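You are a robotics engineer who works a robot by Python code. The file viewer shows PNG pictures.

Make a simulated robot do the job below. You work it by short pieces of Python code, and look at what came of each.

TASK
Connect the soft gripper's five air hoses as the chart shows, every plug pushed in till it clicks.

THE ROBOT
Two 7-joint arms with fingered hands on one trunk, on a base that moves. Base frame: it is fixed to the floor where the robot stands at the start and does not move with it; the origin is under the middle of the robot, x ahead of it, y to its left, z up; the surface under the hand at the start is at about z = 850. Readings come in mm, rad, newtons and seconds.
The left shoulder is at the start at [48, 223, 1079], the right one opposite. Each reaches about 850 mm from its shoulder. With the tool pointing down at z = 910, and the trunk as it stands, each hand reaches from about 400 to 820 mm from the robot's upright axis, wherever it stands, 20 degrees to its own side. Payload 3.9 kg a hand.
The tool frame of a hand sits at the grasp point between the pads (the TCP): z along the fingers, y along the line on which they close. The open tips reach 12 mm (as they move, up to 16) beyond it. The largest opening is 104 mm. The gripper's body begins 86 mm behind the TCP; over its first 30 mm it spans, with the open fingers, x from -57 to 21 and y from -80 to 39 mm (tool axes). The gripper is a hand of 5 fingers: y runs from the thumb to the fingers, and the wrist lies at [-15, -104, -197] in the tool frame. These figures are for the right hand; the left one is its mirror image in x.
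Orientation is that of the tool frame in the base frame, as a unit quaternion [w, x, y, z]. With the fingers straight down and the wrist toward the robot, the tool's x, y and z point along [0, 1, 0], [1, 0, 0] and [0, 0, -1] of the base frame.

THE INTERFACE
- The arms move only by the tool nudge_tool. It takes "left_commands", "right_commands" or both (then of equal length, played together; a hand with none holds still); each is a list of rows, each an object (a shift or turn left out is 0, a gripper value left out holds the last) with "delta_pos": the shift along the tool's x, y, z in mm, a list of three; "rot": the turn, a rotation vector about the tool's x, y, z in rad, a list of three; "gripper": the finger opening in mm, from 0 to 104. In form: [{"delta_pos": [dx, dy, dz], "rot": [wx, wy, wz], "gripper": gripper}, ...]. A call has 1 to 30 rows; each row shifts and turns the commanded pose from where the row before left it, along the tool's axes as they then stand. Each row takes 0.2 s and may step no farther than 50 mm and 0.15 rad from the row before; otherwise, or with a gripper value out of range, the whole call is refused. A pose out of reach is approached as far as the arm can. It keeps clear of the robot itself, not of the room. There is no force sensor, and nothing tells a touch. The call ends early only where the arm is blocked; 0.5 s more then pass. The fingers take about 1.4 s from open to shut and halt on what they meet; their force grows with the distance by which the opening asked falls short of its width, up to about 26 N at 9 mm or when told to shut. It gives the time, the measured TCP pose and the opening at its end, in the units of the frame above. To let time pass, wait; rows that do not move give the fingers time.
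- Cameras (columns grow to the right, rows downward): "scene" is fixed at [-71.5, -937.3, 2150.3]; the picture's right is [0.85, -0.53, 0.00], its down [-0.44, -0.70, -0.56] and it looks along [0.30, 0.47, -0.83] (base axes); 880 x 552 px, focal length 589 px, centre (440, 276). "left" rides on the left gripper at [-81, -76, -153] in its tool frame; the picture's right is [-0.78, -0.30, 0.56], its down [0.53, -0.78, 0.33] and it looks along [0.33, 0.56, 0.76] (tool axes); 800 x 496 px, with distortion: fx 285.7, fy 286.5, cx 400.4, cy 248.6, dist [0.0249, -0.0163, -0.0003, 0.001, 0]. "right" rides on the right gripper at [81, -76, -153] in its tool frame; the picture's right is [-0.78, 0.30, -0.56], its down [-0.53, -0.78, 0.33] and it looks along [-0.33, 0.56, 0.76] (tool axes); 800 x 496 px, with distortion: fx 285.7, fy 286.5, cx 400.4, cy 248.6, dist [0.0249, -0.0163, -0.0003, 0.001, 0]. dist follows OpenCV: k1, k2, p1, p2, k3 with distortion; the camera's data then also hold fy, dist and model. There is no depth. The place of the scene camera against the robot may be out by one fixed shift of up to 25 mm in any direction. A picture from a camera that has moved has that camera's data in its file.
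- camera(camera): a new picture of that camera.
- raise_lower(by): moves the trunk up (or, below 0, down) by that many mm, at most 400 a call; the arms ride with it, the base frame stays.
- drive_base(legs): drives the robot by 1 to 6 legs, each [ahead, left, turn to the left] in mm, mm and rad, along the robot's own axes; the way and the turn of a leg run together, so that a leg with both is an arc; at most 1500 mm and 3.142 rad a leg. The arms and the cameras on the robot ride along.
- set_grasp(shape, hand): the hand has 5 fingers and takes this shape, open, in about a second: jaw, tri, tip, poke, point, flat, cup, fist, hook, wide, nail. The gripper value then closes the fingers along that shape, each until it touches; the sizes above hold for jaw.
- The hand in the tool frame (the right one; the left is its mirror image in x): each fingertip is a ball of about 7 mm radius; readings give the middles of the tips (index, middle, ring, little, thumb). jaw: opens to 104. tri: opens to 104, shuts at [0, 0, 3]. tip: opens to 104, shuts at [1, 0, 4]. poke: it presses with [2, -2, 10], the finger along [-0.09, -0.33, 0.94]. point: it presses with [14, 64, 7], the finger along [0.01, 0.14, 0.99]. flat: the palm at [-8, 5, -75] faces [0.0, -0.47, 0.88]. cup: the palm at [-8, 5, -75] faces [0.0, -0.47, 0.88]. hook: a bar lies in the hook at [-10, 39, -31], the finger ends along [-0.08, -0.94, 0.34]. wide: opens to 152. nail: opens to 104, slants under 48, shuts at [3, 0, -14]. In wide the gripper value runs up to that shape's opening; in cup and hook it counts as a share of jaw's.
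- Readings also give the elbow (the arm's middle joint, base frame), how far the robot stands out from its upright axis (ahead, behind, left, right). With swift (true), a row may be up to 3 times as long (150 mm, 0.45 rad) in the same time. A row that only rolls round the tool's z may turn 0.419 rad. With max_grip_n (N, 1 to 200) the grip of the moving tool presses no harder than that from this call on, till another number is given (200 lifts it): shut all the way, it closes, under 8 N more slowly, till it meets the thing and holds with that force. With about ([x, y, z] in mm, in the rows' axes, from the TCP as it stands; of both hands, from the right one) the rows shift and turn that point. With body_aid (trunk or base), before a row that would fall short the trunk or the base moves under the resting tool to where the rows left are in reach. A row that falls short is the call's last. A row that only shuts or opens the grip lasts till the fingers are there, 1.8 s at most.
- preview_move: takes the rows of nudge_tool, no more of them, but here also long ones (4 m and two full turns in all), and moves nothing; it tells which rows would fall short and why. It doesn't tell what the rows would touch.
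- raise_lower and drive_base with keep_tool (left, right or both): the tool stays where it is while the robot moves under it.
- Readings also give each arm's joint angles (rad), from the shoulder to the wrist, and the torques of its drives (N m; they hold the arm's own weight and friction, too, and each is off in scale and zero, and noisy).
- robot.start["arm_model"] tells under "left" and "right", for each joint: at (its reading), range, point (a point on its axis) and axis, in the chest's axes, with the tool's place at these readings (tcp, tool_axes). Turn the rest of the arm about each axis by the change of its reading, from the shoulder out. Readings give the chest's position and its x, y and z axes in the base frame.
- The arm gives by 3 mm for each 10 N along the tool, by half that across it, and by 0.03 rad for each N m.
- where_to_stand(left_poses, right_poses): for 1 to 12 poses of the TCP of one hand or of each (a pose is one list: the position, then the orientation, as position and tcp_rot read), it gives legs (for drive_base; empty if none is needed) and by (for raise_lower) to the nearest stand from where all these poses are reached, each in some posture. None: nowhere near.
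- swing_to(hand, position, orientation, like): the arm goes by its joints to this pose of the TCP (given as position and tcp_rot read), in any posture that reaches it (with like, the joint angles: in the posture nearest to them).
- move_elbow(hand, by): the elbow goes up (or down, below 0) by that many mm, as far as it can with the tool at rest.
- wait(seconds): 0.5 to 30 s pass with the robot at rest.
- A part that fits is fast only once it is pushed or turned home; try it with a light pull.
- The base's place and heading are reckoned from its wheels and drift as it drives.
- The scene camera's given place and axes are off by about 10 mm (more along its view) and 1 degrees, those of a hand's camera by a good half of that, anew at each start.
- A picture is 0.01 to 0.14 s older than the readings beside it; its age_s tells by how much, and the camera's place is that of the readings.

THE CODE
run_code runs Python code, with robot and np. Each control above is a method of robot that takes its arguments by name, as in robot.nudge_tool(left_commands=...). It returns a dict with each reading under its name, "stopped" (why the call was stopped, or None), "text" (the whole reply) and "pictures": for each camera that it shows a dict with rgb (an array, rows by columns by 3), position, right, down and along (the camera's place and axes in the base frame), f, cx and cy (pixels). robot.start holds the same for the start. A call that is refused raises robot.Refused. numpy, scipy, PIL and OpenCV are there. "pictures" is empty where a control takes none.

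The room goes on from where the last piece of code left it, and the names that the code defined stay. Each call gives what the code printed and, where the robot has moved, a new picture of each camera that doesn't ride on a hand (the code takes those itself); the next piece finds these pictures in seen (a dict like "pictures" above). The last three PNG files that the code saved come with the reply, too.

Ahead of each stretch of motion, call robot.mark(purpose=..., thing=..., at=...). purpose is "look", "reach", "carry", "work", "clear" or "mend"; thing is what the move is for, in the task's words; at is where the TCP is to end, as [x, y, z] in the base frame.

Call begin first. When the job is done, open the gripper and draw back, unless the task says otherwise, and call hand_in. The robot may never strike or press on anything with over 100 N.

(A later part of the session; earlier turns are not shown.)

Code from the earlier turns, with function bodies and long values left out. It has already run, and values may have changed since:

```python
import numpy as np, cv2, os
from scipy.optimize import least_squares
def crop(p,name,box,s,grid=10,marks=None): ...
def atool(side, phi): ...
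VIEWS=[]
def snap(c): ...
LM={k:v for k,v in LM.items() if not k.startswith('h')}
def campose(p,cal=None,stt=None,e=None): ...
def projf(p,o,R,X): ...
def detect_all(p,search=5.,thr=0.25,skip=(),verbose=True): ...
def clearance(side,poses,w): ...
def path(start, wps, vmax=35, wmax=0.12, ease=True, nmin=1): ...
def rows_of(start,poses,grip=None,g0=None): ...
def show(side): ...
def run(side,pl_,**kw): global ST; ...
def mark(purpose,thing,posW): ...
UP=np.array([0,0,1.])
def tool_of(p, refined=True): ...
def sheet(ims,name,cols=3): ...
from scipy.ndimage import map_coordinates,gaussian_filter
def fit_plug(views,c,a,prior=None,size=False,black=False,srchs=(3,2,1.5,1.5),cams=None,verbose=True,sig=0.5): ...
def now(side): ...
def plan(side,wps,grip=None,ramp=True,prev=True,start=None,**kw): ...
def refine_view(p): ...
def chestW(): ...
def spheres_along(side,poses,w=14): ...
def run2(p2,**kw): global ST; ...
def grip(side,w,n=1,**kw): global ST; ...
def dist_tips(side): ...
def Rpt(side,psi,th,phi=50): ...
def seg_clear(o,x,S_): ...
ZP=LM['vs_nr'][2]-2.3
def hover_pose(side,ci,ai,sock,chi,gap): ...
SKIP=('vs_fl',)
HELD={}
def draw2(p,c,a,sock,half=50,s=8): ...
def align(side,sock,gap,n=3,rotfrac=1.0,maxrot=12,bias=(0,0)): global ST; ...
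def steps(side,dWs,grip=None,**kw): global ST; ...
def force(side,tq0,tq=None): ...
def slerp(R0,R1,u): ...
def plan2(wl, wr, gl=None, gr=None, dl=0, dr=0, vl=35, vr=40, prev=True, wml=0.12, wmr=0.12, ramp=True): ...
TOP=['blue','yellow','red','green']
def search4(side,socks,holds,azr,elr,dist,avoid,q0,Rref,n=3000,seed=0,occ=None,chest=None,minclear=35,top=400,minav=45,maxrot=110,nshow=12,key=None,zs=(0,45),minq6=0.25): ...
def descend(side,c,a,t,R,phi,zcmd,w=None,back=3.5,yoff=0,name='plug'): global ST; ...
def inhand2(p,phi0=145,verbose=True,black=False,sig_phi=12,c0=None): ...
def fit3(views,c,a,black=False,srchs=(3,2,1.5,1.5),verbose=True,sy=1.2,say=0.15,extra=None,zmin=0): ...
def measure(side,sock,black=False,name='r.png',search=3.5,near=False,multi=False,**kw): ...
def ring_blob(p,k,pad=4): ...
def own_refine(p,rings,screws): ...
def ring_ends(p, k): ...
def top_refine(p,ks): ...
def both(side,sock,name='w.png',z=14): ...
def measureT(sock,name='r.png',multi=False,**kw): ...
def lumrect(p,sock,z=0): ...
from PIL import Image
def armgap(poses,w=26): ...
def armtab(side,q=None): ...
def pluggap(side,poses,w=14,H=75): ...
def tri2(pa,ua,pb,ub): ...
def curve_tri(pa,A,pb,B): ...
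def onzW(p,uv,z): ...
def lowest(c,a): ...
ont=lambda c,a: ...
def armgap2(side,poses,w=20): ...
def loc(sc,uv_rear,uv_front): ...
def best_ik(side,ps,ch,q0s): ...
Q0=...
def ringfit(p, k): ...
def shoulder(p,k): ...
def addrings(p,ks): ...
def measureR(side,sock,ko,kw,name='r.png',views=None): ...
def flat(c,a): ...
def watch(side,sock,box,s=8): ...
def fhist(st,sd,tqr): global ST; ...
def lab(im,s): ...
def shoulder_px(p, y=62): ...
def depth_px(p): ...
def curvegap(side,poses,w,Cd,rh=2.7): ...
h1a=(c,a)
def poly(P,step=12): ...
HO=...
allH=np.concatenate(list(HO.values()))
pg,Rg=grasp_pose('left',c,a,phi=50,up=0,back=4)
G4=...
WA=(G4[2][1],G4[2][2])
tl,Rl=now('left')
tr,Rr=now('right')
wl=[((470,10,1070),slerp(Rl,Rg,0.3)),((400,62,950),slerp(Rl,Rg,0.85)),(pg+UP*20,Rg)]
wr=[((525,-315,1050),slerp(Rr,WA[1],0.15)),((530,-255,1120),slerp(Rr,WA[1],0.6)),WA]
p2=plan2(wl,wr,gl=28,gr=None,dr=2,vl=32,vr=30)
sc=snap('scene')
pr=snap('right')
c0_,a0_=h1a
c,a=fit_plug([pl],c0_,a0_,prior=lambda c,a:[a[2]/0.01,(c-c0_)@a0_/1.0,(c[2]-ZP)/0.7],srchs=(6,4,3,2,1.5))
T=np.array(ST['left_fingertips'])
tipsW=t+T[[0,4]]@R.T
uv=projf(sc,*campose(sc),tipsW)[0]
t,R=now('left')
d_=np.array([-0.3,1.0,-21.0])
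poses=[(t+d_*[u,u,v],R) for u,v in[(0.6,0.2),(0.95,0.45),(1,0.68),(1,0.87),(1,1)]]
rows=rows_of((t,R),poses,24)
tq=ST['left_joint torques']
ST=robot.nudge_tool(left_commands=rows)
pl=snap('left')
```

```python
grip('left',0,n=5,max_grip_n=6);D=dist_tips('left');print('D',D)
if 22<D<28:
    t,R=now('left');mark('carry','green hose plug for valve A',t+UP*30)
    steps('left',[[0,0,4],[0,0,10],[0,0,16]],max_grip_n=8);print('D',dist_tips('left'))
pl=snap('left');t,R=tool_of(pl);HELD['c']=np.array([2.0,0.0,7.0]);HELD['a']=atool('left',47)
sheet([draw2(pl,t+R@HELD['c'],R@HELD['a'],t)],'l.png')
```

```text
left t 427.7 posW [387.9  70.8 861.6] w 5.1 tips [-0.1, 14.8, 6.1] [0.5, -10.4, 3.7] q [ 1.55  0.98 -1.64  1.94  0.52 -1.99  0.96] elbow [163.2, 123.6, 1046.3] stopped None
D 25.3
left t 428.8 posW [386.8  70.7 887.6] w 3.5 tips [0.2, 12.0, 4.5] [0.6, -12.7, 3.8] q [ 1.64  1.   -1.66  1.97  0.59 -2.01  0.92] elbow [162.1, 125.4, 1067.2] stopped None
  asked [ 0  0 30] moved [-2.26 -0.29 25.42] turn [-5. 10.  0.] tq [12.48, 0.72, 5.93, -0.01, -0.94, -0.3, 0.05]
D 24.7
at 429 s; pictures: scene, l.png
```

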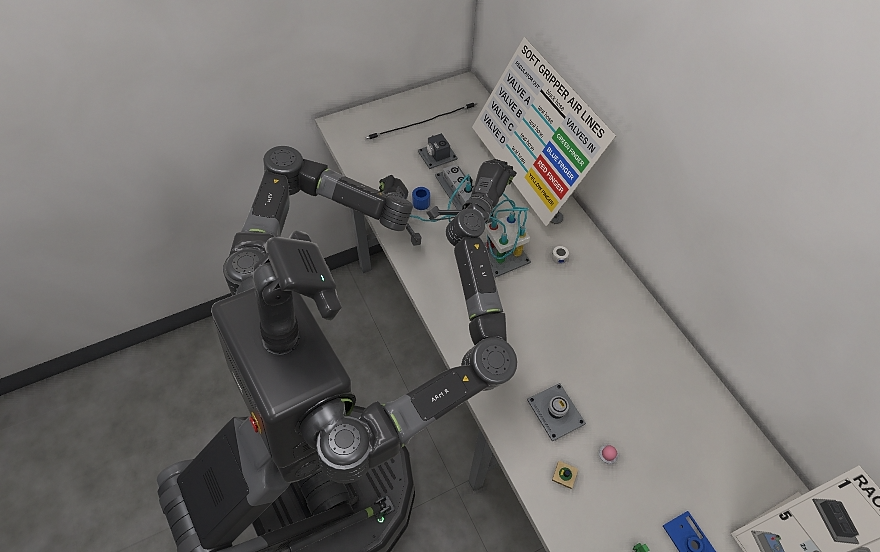

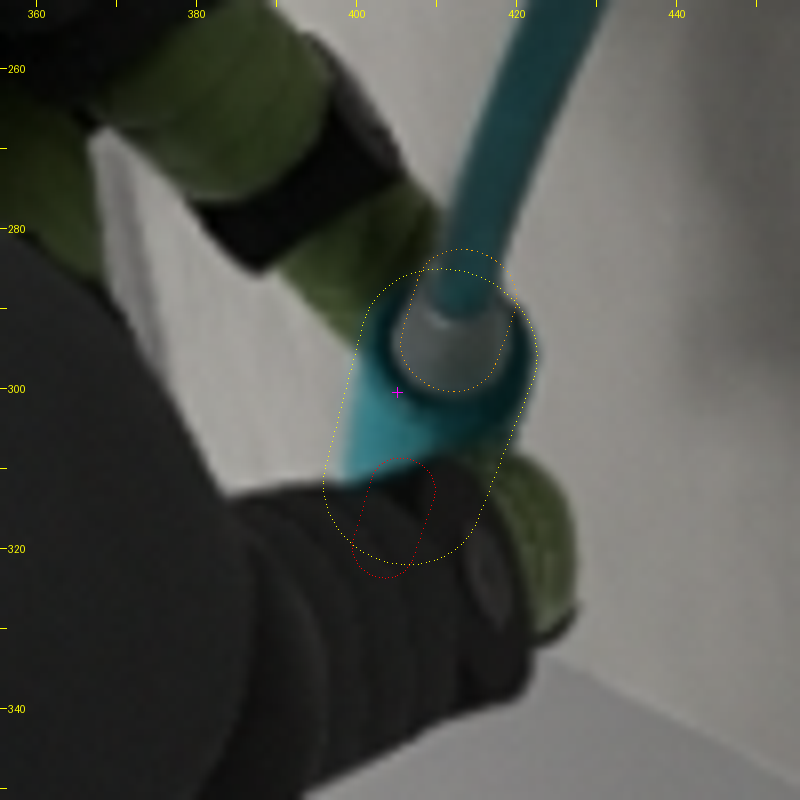

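```python
HELD['c']=np.array([1.2,0.0,6.5]);HELD['a']=atool('left',47)
oW=campose(pr)[0];ch=chestW()
for chi in(-26,-35,-45,-55):
    hp=[hover_pose('left',HELD['c'],HELD['a'],'A',chi,g) for g in(12,3,-12)]
    S_=spheres_along('left',hp[:2],14);r_=best_ik('left',hp[1],ch,[ST['left_joint angles']]+Q0['left'])
    print(chi,'los',[round(seg_clear(oW,LM['A']+UP*z,S_)) for z in(0,6,12)],pluggap('left',hp,24),clearance('left',hp,24),curvegap('left',hp,24,HO['blue']),r_[0].round(2),round(r_[2],2),armgap2('left',hp))
chi=-42;ph,Rh=hover_pose('left',HELD['c'],HELD['a'],'A',chi,12)
wps=[((392,62,915),Rpt('left',114,14)),((415,42,972),Rpt('left',118,48))]
pl_=plan('left',wps,vmax=25,wmax=0.11);print(armgap2('left',pl_[1]))
wps2=[((490,28,995),Rpt('left',128,78)),(ph+[-25,8,28],Rh),(ph,Rh)]
pl2=path(wps[-1],wps2,vmax=25,wmax=0.1);print(len(pl2),clearance('left',pl2,14),pluggap('left',pl2),armgap2('left',pl2),curvegap('left',pl2,14,HO['blue']))
```

```text
-26 los [10, 6, 1] {'B': (12, 15)} {'valves': (8.5, 2, 1), 'ring': (37.7, 2, 15)} (15, 5, array([611., -32., 942.])) [ 1.39  0.92 -1.17  1.52  0.58 -1.15  2.04] 0.85 (96, 0)
-35 los [10, 6, 1] {'B': (14, 17)} {'valves': (8.5, 2, 1)} (18, 1, array([616., -31., 925.])) [ 1.41  0.97 -1.2   1.49  0.72 -0.99  1.87] 1.02 (117, 0)
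-45 los [10, 6, 1] {'B': (17, 20)} {'valves': (8.5, 2, 1)} (21, 1, array([616., -31., 925.])) [ 1.43  1.   -1.23  1.43  0.92 -0.82  1.61] 1.09 (134, 0)
-55 los [11, 6, 2] {'B': (20, 23)} {'valves': (8.5, 2, 1), 'reg': (35.9, 2, 17)} (24, 1, array([616., -31., 925.])) [ 1.45  1.01 -1.24  1.33  1.21 -0.72  1.24] 1.19 (151, 0)
left 10 rows; clearance {'table': (32.2, 0, 1), 'ring': (35.8, 0, 4)}
every row is in reach
(40, 0)
13 {'valves': (32.5, 12, 1)} {'B': (22, 22)} (83, 0) (23, 1, array([616., -31., 925.]))
at 429 s; pictures: scene
```

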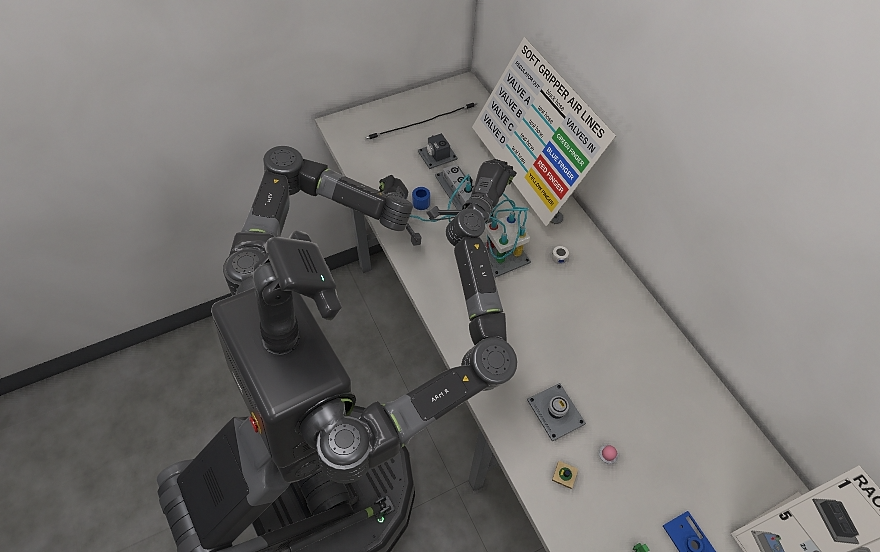

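```python
chi=-50;ph,Rh=hover_pose('left',HELD['c'],HELD['a'],'A',chi,12)
mark('carry','green hose plug for valve A',ph)
run('left',pl_,max_grip_n=12);D=dist_tips('left');print('D',D)
if D>21:
    wps2=[((490,28,995),Rpt('left',124,78)),(ph+[-25,8,28],Rh),(ph,Rh)]
    pl_=plan('left',wps2,vmax=25,wmax=0.1)
    run('left',pl_,max_grip_n=14);print('D',dist_tips('left'))
    c,a=measure('left','A')
sc=snap('scene');crop(sc,'s.png',(380,130,570,280),7)
```

```text
left t 431.3 posW [415.2  40.1 971.9] w 4.2 tips [-1.5, 13.0, 4.7] [-0.3, -11.7, 2.7] q [ 1.7   1.25 -1.27  1.96  1.08 -1.61  1.1 ] elbow [89.5, 170.8, 1084.1] stopped None
  err [ 0.2 -1.9 -0.1] [-2.  1.  4.]
D 24.8
left 13 rows; clearance {'valves': (32.5, 12, 1)}
every row is in reach
left t 434.5 posW [618.7  11.3 934. ] w 4.8 tips [-1.5, 13.0, 4.7] [-0.3, -11.7, 2.7] q [ 1.44  1.   -1.2   1.39  1.05 -0.79  1.43] elbow [156.8, 130.7, 1037.8] stopped None
  err [ 0.6 -2.2  2. ] [ 3. -2. -1.]
D 24.8
  view 337 n 1 res [0.1] e [ 0.6 -0.5 -0.2] [-0.11 -0.28  0.29]
  view 338 n 2 res [0.2 0. ] e [ 1.4 -0.7  1.4] [-0.14 -0.88 -0.23]
fit n [16, 15, 16, 1] rms 0.84 axis [ 0.066 -0.059 -0.996] in tool [1.1 0.9 7.5] phi 51.9 ay 0.011 along 4.2 out 0.7
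tip-sock [ 3.8  -2.93 12.09] tilt 5.0 D 24.8
at 434 s; pictures: scene, r.png, s.png
```

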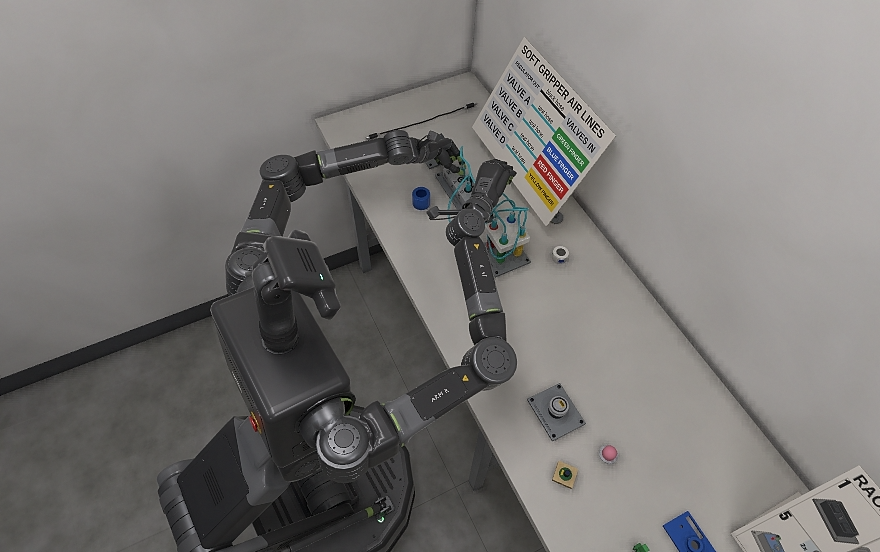

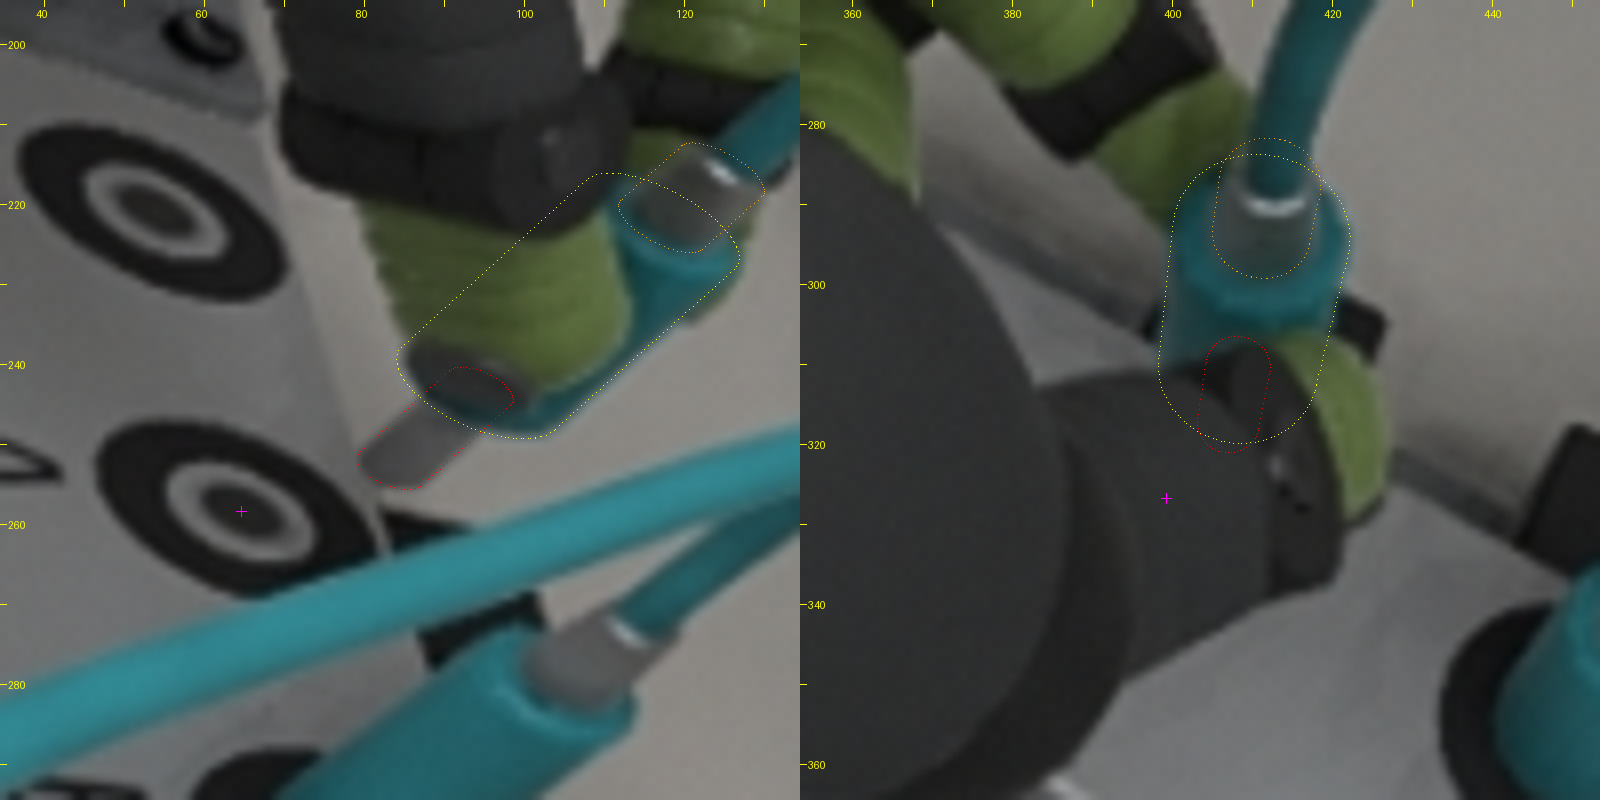

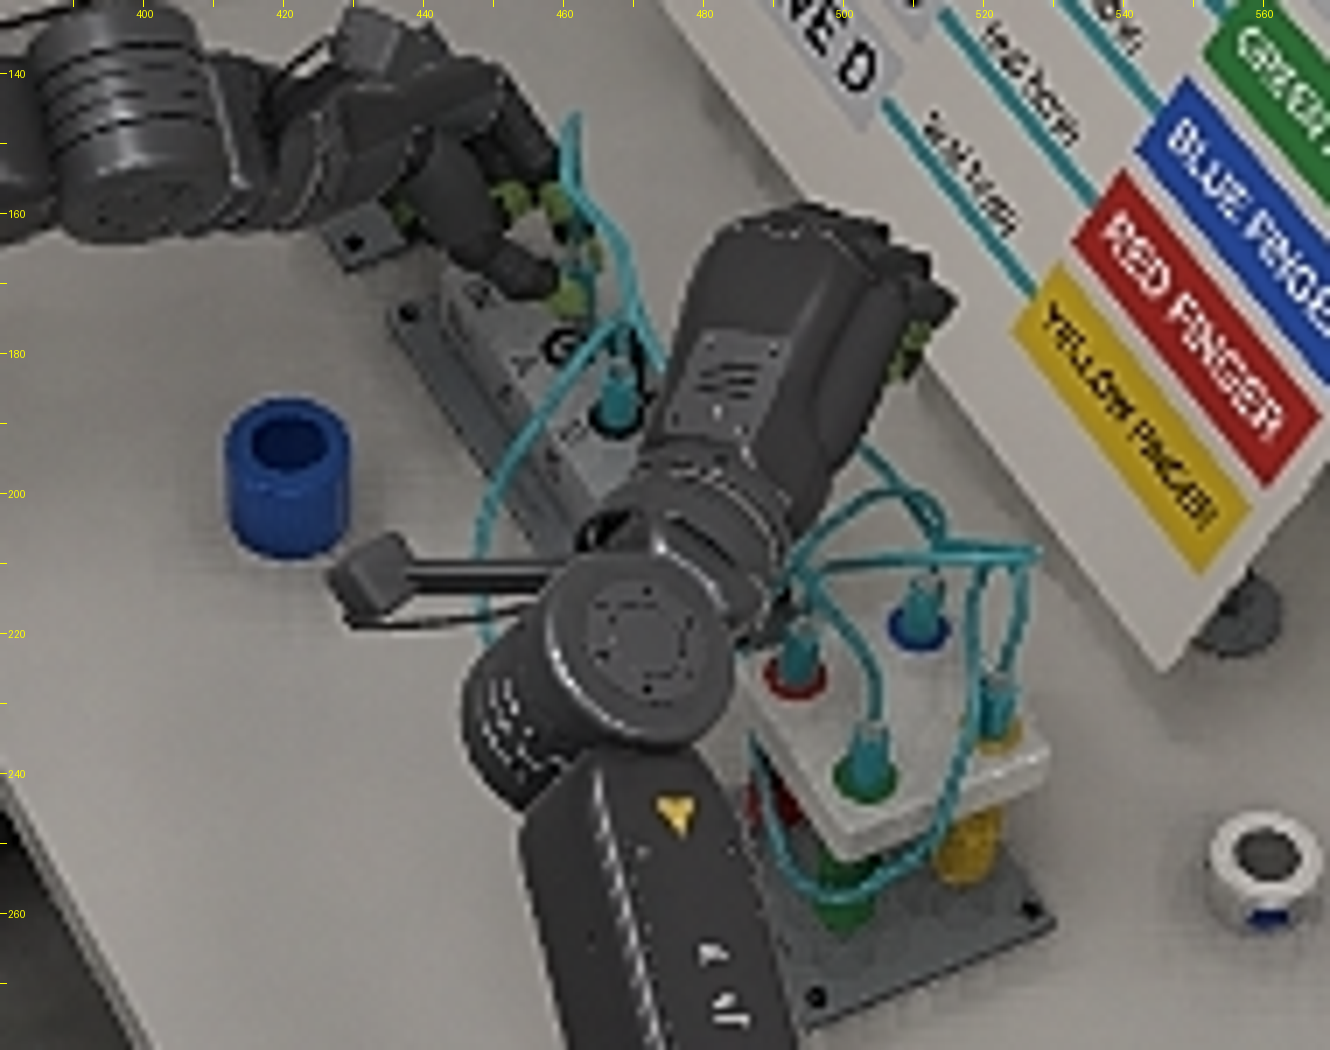

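```python
po,pw=HELD['views']; print(po['obs'].keys())
Image.fromarray(po['rgb']).resize((1600,992),Image.BICUBIC).save('l.png')
Image.fromarray(pw['rgb']).resize((1600,992),Image.BICUBIC).save('r.png')
```

```text
dict_keys(['gs_fl'])
at 434 s; pictures: l.png, r.png
```

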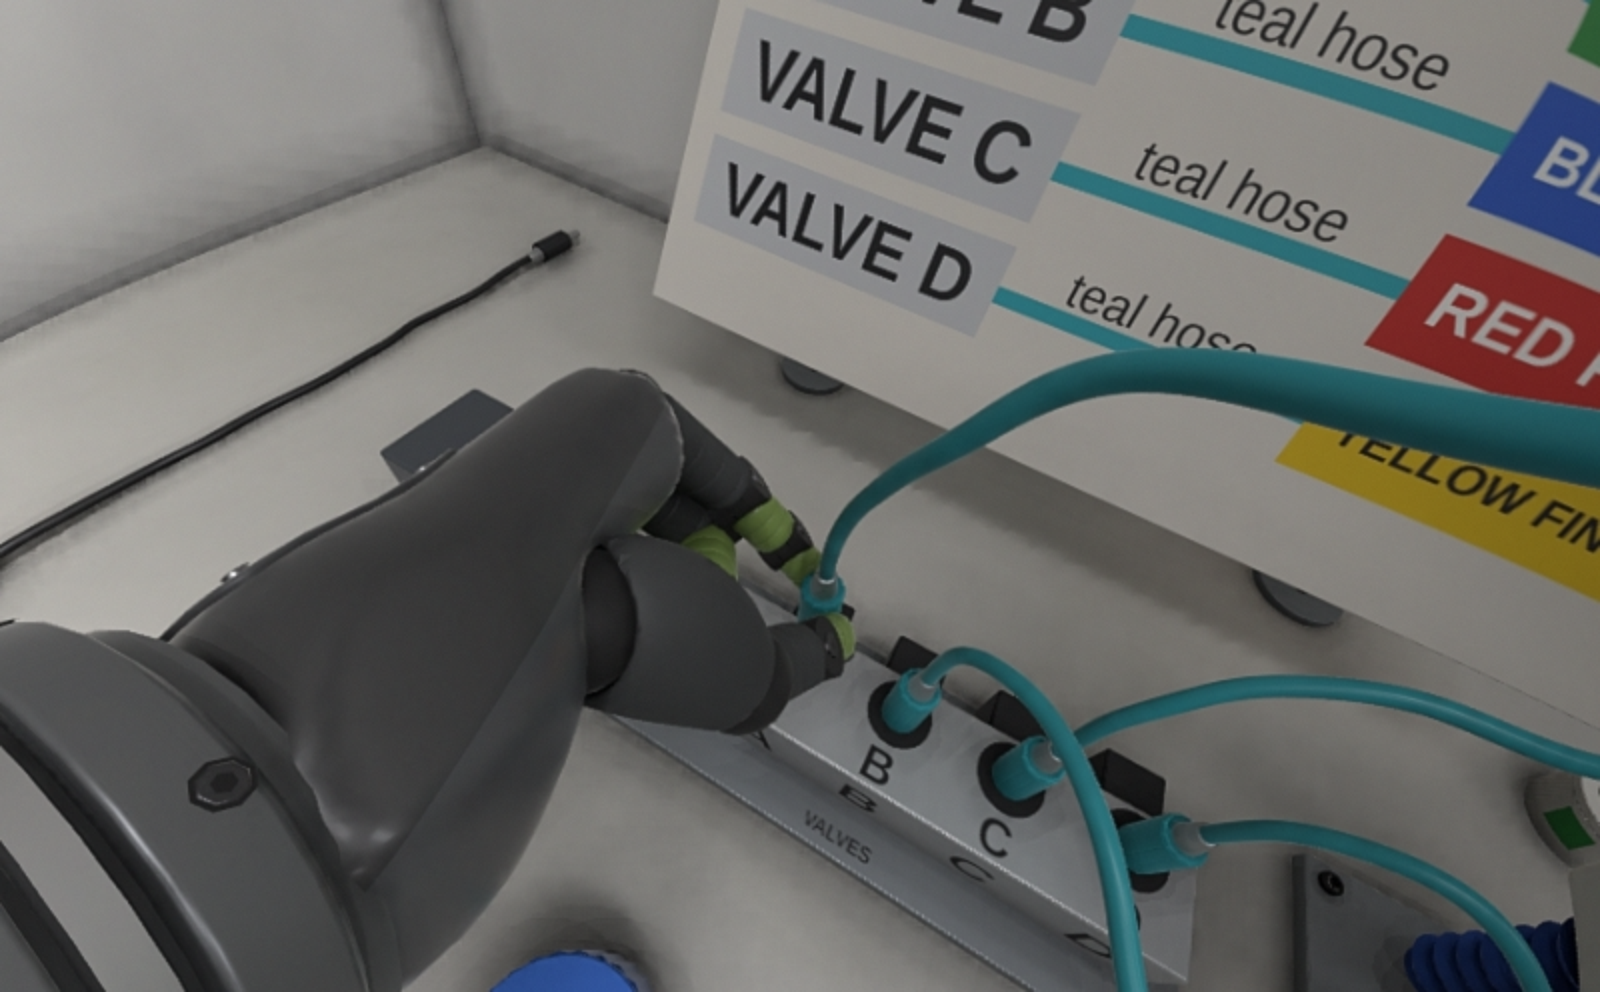

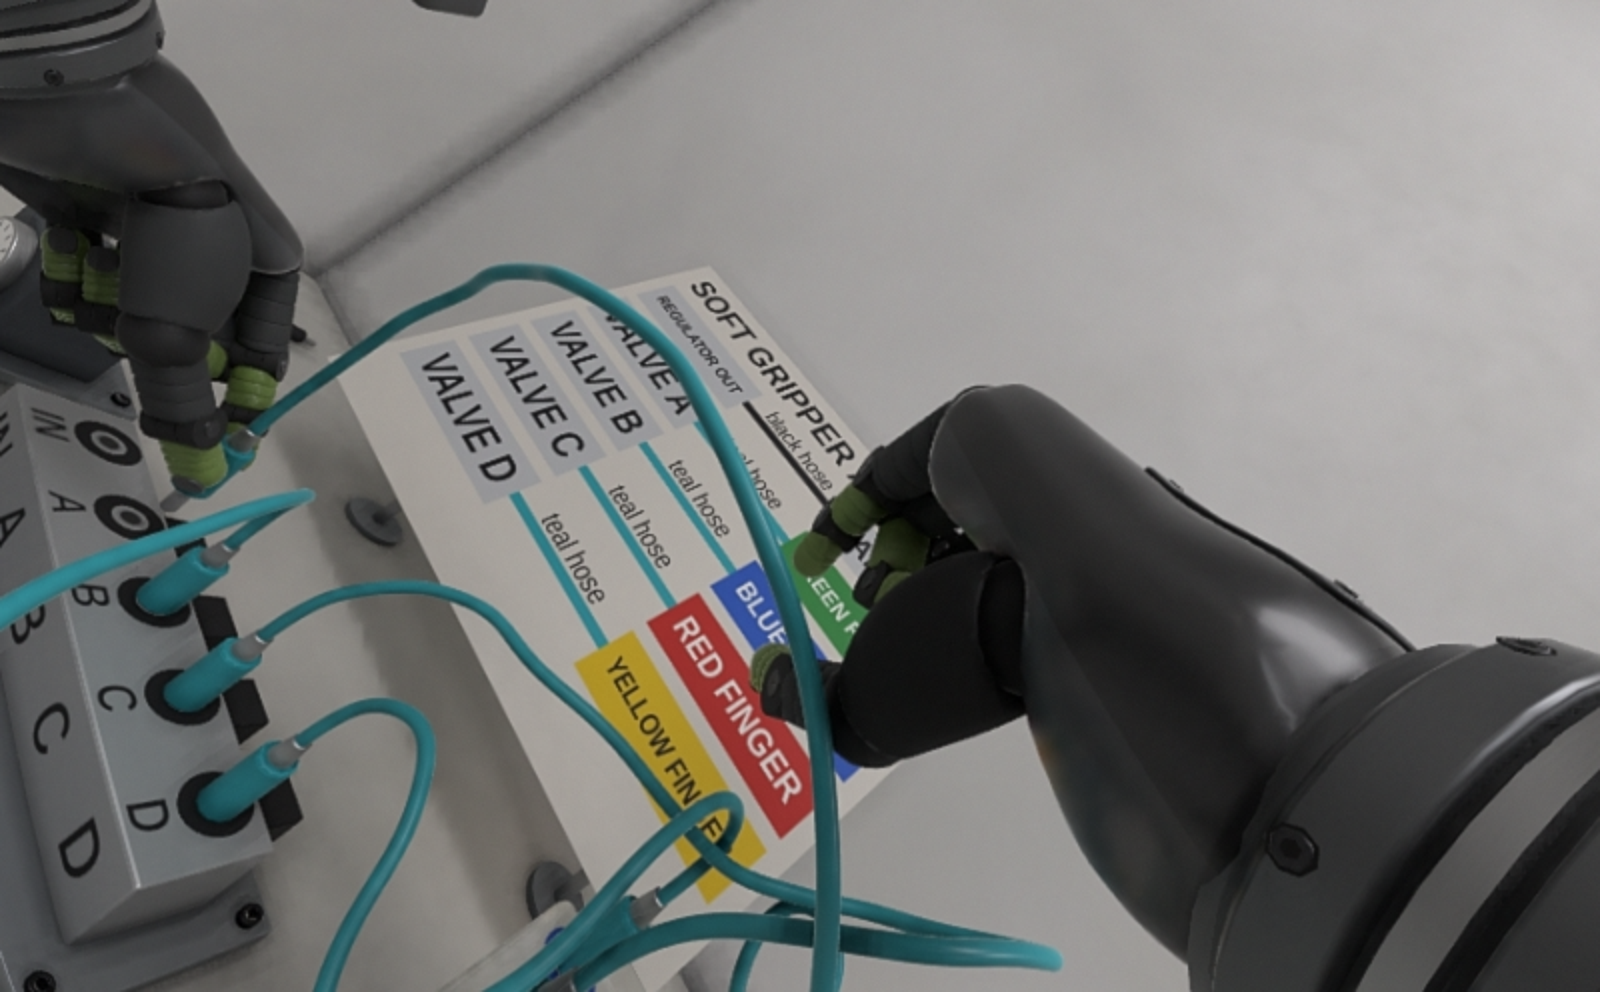

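```python
def ringfitK(p,k,rad=12):
    o,R=campose(p);X=LM[k];th=np.linspace(0,6.283,90,endpoint=False);P=X+rad*np.c_[np.cos(th),np.sin(th),0*th]
    uv=projf(p,o,R,P)[0];tg=np.roll(uv,-1,0)-np.roll(uv,1,0);n=np.c_[tg[:,1],-tg[:,0]];n/=np.linalg.norm(n,axis=1)[:,None];c0=projf(p,o,R,X)[0][0];n*=np.sign(((uv-c0)*n).sum(1))[:,None]
    ss=np.arange(-4,4.01,0.2);XY=uv[:,None]+n[:,None]*ss[None,:,None]
    r,g,b=[map_coordinates(p['rgb'][...,i].astype('f4'),[XY[...,1],XY[...,0]],order=1,mode='nearest') for i in range(3)]
    v=(r+g+b)/3;sat=np.maximum(np.abs(g-r),np.abs(b-r))/(v+10);rows=[]
    for i in range(len(th)):
        lo=v[i,:22].min();hi=v[i,-4:].mean()
        if lo>45 or hi<lo*1.6+12 or sat[i,-3]>0.22 or sat[i,v[i,:22].argmin()]>0.3: continue
        j=np.where(v[i]<(lo+hi)/2)[0].max()
        if j>=len(ss)-4: continue
        x=ss[j]+0.2*((lo+hi)/2-v[i,j])/(v[i,j+1]-v[i,j]);rows.append([n[i,0],n[i,1],1,x])
    A=np.array(rows)
    if len(A)<25: return None
    sol=least_squares(lambda v:np.r_[(A[:,:3]@v-A[:,3])/0.2,v[2]/0.3],np.zeros(3),loss='soft_l1');return c0+sol.x[:2],len(A),sol.x.round(2)
def addrings(p,ks):
    for k in ks:
        if k in p['obs']: continue
        r=ringfit(p,k) if k in TOP else ringfitK(p,k)
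        if r and r[1]>=36 and abs(r[2][2])<0.5: p['obs'][k]=r[0]
    refine_view(p)
for p in(po,pw):
    for k in('B','C','D'): print(p['cam'],k,ringfitK(p,k))
c,a=measureR('left','A',['B','C'],['B','C','D'],views=(po,pw))
```

```text
left B (array([449.438, 356.405]), 66, array([-0.57,  0.  , -0.21]))
left C (array([505.088, 388.816]), 63, array([-0.46,  0.03, -0.19]))
left D None
right B (array([ 77.157, 300.596]), 62, array([ 0.08,  0.09, -0.22]))
right C (array([ 91.467, 347.909]), 63, array([ 0.07,  0.14, -0.26]))
right D (array([108.205, 401.252]), 64, array([ 0.15,  0.1 , -0.24]))
  view 337 n 3 res [0.4 0.2 0. ] e [ 0.8 -0.5  0.1] [ 0.37 -0.14  0.62]
  view 338 n 5 res [0.1 0.4 0.1 0.3 0.2] e [ 1.1 -0.6  1.2] [-0.28 -1.05 -0.23]
fit n [17, 15, 16, 1] rms 0.83 axis [ 0.07  -0.054 -0.996] in tool [1.  0.  6.6] phi 51.9 ay 0.017 along 3.4 out 0.3
tip-sock [ 3.24 -3.42 12.58] tilt 5.1 D 24.8 ['gs_fl', 'B', 'C'] ['IN', 'vs_fr', 'B', 'C', 'D']
at 434 s; pictures: r.png
```

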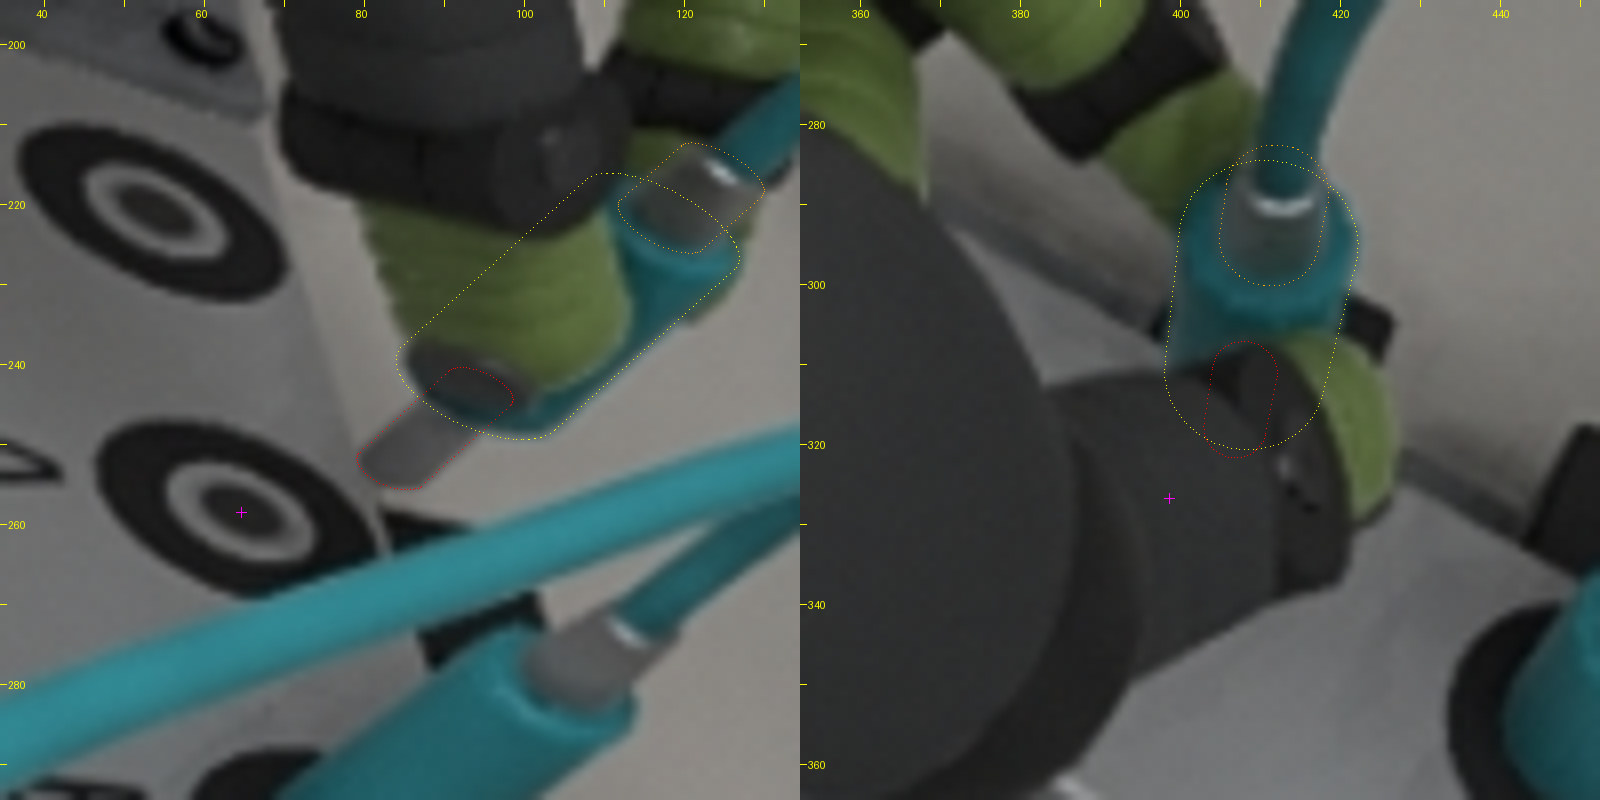

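```python
mark('carry','green hose plug for valve A',now('left')[0]-UP*9)
align('left','A',3)
c,a=measureR('left','A',['B','C'],['B','C','D'])
```

```text
align: shift [-3.2  3.4 -9.6] turn [3.1 4.  0. ] {'valves': (23.5, 0, 0)}
left t 435.5 posW [617.5  11.5 923.2] w 4.8 tips [-1.5, 13.0, 4.7] [-0.3, -11.7, 2.7] q [ 1.49  0.98 -1.26  1.36  1.07 -0.86  1.4 ] elbow [167.7, 124.6, 1045.0] stopped None
  view 340 n 3 res [0.3 0.1 0.3] e [0.4 0.4 0.2] [ 0.02 -0.49  0.19]
  view 341 n 4 res [0.5 0.7 0.3 0.3] e [ 0.5 -0.2  1.5] [-0.41 -1.08 -0.08]
fit n [19, 10, 4, 2] rms 0.93 axis [-0.019  0.015 -1.   ] in tool [ 0.9 -0.9  6.6] phi 50.5 ay 0.013 along 3.4 out 0.5
tip-sock [-1.46 -0.22  2.2 ] tilt 1.4 D 24.8 ['gs_fl', 'B', 'C'] ['IN', 'B', 'C', 'D']
at 436 s; pictures: scene, r.png
```

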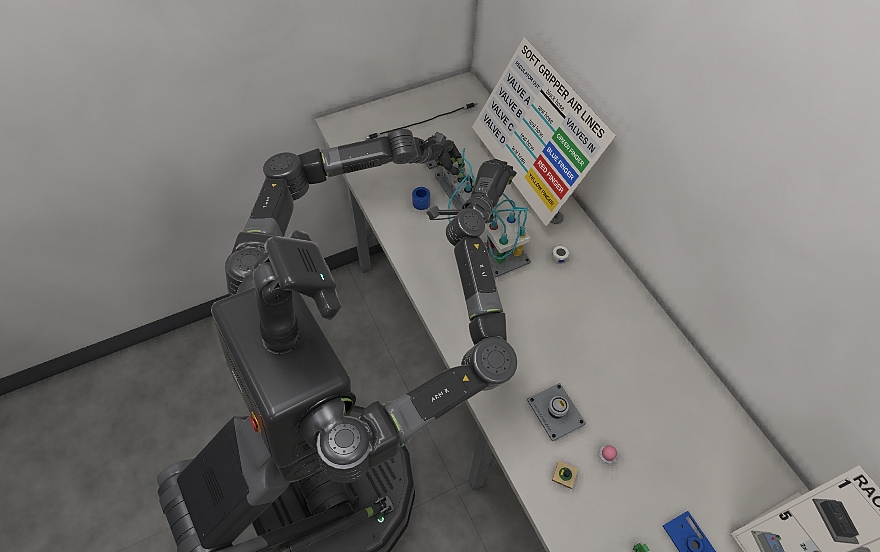

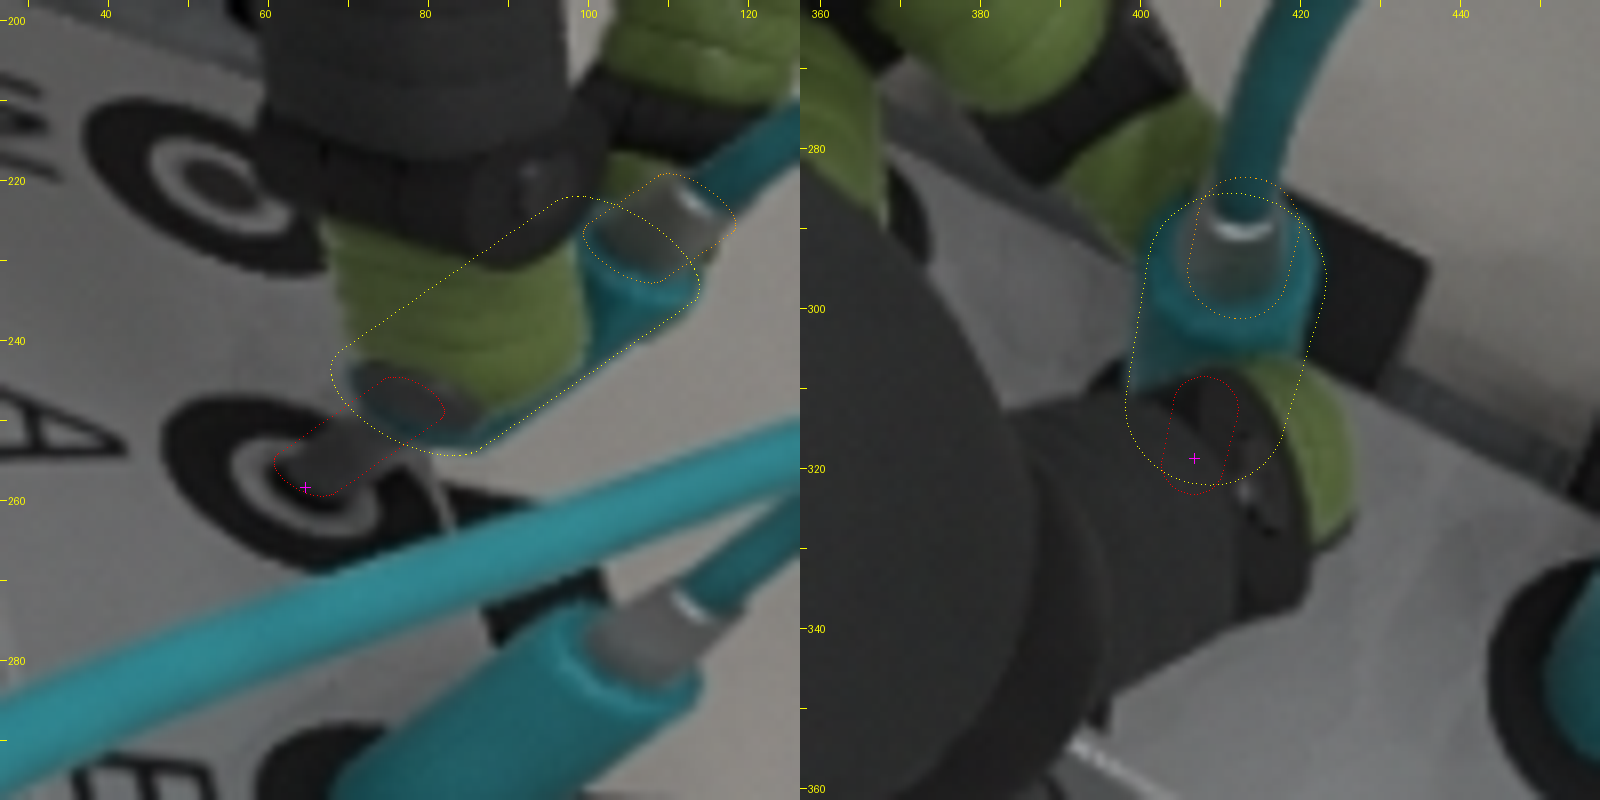

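```python
tq0=list(ST['left_joint torques'])
mark('work','green hose plug for valve A',now('left')[0]-UP*14.5)
steps('left',[[0.9,-0.3,-2],[0,0,-3],[0,0,-3]]);print(force('left',tq0))
HELD['c']=np.array([1.0,0,6.4])
c,a=measureR('left','A',['B','C'],['B','C','D'])
```

```text
left t 436.6 posW [618.1  13.7 918.1] w 3.9 tips [-1.5, 13.0, 4.7] [-0.8, -10.2, 3.0] q [ 1.48  0.98 -1.26  1.36  1.07 -0.84  1.4 ] elbow [165.8, 126.5, 1045.3] stopped None
  asked [ 0.9 -0.3 -8. ] moved [ 0.96  1.5  -6.3 ] turn [-2. -3. -1.] tq [13.14, 1.34, 5.5, 0.81, -0.37, 0.48, -0.09]
(array([-0.6,  0.6,  3. ]), 2.8)
  view 342 n 2 res [0.2 0.3] e [ 0.3  0.8 -0.7] [ 0.59 -0.4  -0.31]
  view 343 n 3 res [0.1 0.1 0.1] e [ 1.  -0.5  1.6] [-0.32 -0.97 -0.14]
fit n [17, 15, 3, 4] rms 0.94 axis [-0.051 -0.007 -0.999] in tool [ 0.5 -1.1  5.8] phi 50.0 ay -0.028 along 2.6 out -0.0
tip-sock [-1.69 -0.01 -2.81] tilt 3.0 D 23.3 ['B', 'C'] ['B', 'C', 'D']
at 437 s; pictures: scene, r.png
```

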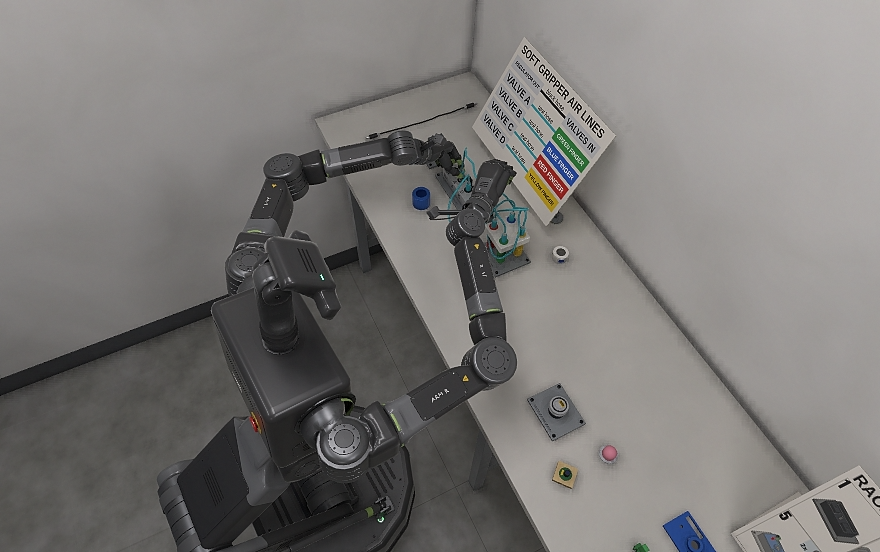

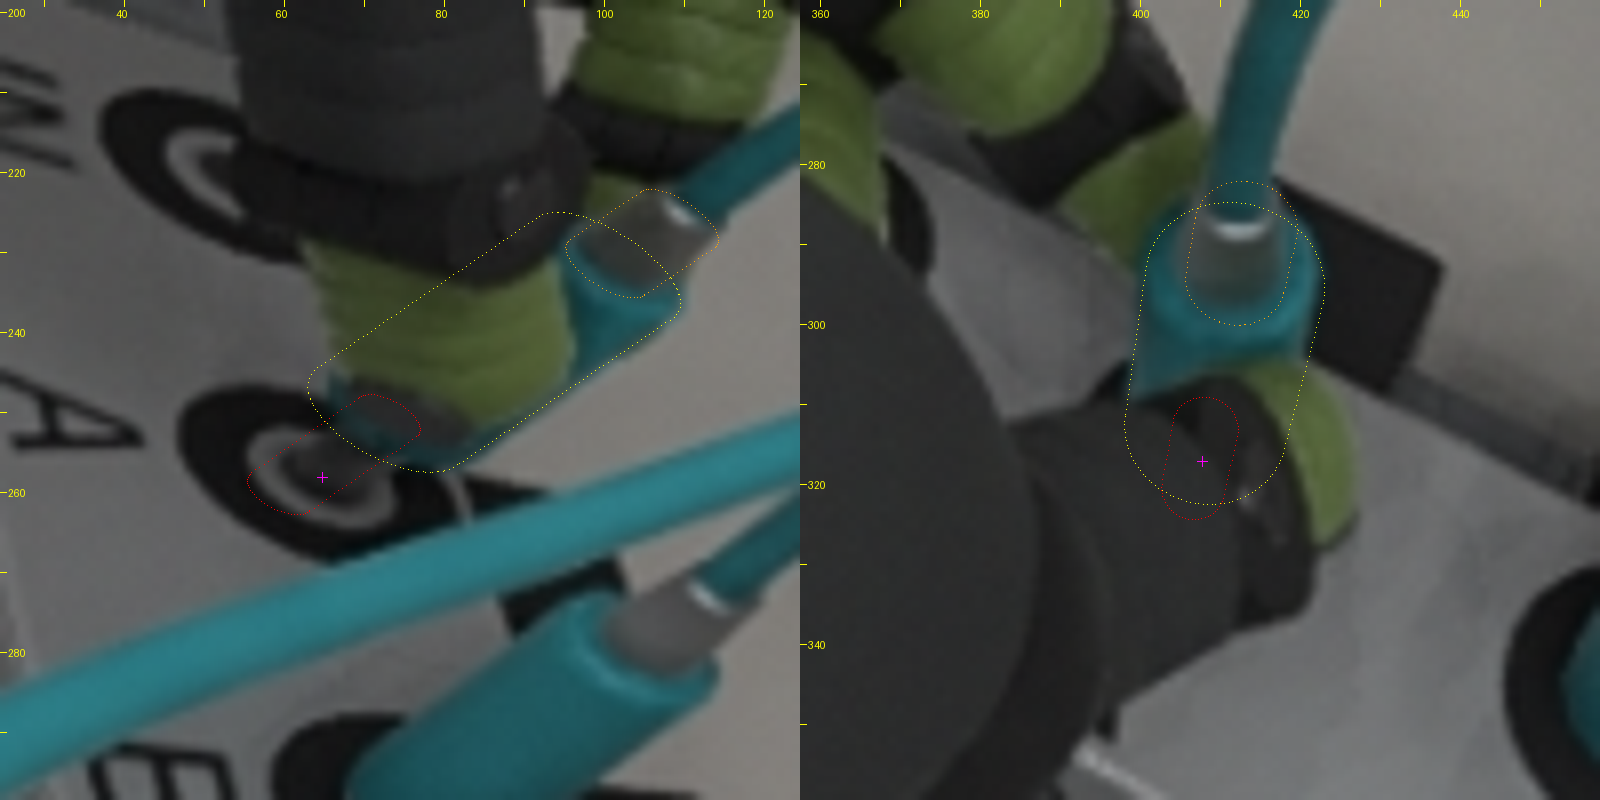

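```python
ims=[];box=(35,205,135,285)
steps('left',[[0,0,-3],[0,0,-3.5],[0,0,-3.5]],max_grip_n=20);F=force('left',tq0);watch('left','A',box,7);lab(ims[-1],str(F[0]));print('>>',F,dist_tips('left'))
if F[1]<12 and dist_tips('left')>19:
    steps('left',[[0,0,-4],[0,0,-4],[0,0,-3],[0,0,0]],max_grip_n=22);F=force('left',tq0);watch('left','A',box,7);lab(ims[-1],str(F[0]));print('>>',F,dist_tips('left'))
sheet(ims,'w.png')
```

```text
left t 437.8 posW [618.   11.9 912.3] w 5.0 tips [-1.5, 12.5, 4.5] [-0.8, -9.1, 2.2] q [ 1.46  0.98 -1.26  1.36  1.05 -0.83  1.41] elbow [165.5, 123.6, 1039.3] stopped None
  asked [  0.   0. -10.] moved [-0.   -0.38 -5.24] turn [ 1. -8.  0.] tq [8.96, 1.55, 2.64, 0.46, -0.12, -0.39, -0.29]
>> (array([0.9, 0.4, 8.9]), 9.1) 21.7
left t 438.7 posW [617.4  12.4 906.7] w 4.2 tips [-1.5, 12.5, 4.5] [-0.8, -8.8, 2.5] q [ 1.45  0.98 -1.26  1.35  1.04 -0.81  1.41] elbow [165.7, 124.7, 1037.3] stopped None
  asked [  0   0 -11] moved [ 0.19 -0.96 -4.71] turn [ 1. -4. -1.] tq [5.37, 0.79, -0.33, -0.33, 0.07, -1.28, -0.51]
>> (array([-1.6,  0.6, 15.4]), 14.9) 21.4
at 439 s; pictures: scene, w.png
```

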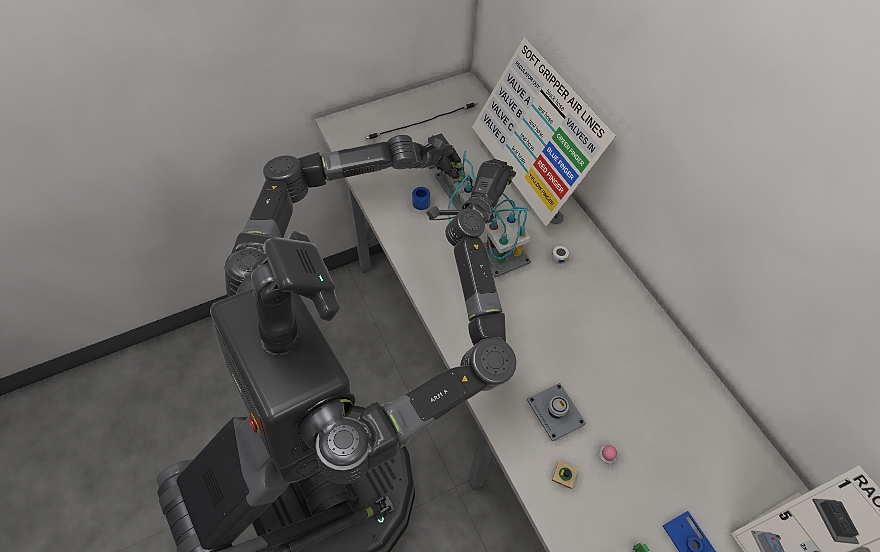

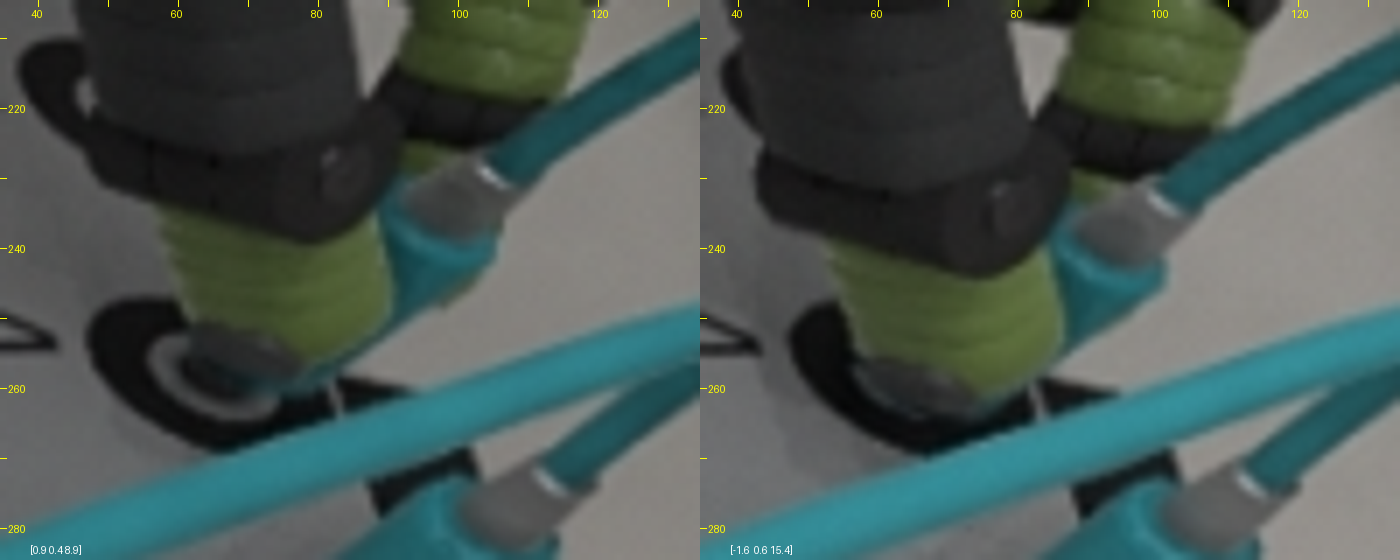

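```python
def wsnapR(side,sock,ks):
    p=snap(side);prev=[q for q in VIEWS[:p['id']] if q['cam']==p['cam'] and q['stand']==p['stand'] and q.get('obs')]
    if prev and np.linalg.norm(np.array(prev[-1]['position'])-p['position'])<40: p['e']=prev[-1]['e'].copy()
    detect_all(p,2.5,skip=SKIP+(sock,),verbose=False);addrings(p,ks);return p
pw=wsnapR('right','A',['B','C','D']);print([(k,shoulder(pw,k)) for k in 'ABCD'])
ims=[crop(pw,None,box,7)]
steps('left',[[0,0,7],[0,0,7],[0,0,4]]);F=force('left',tq0);print('>>',F,dist_tips('left'))
pw=wsnapR('right','A',['B','C','D']);print([(k,shoulder(pw,k)) for k in 'ABCD']);ims.append(crop(pw,None,box,7));sheet(ims,'w.png')
```

```text
view 346 n 3 res [0.1 0.2 0.1] e [1.7 0.7 1.3] [-0.04 -1.35  0.62]
[('A', (np.float64(26.02), 11)), ('B', (np.float64(25.78), 20)), ('C', (np.float64(26.37), 18)), ('D', (np.float64(26.5), 21))]
left t 439.8 posW [618.7  12.8 910.8] w 3.6 tips [-1.7, 12.1, 5.2] [1.0, -10.5, 3.3] q [ 1.46  0.97 -1.25  1.35  1.05 -0.85  1.4 ] elbow [163.8, 123.3, 1039.6] stopped None
  asked [ 0  0 18] moved [-0.73  1.06  1.98] turn [ 5. 22. -0.] tq [19.39, 3.23, 9.5, 0.75, -0.68, 1.94, 0.16]
>> (array([ 0.4, -1.5, -6.7]), -6.5) 22.8
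[('A', (np.float64(45.22), 5)), ('B', (np.float64(25.01), 17)), ('C', (np.float64(26.35), 19)), ('D', (np.float64(47.72), 10))]
at 440 s; pictures: scene, w.png
```

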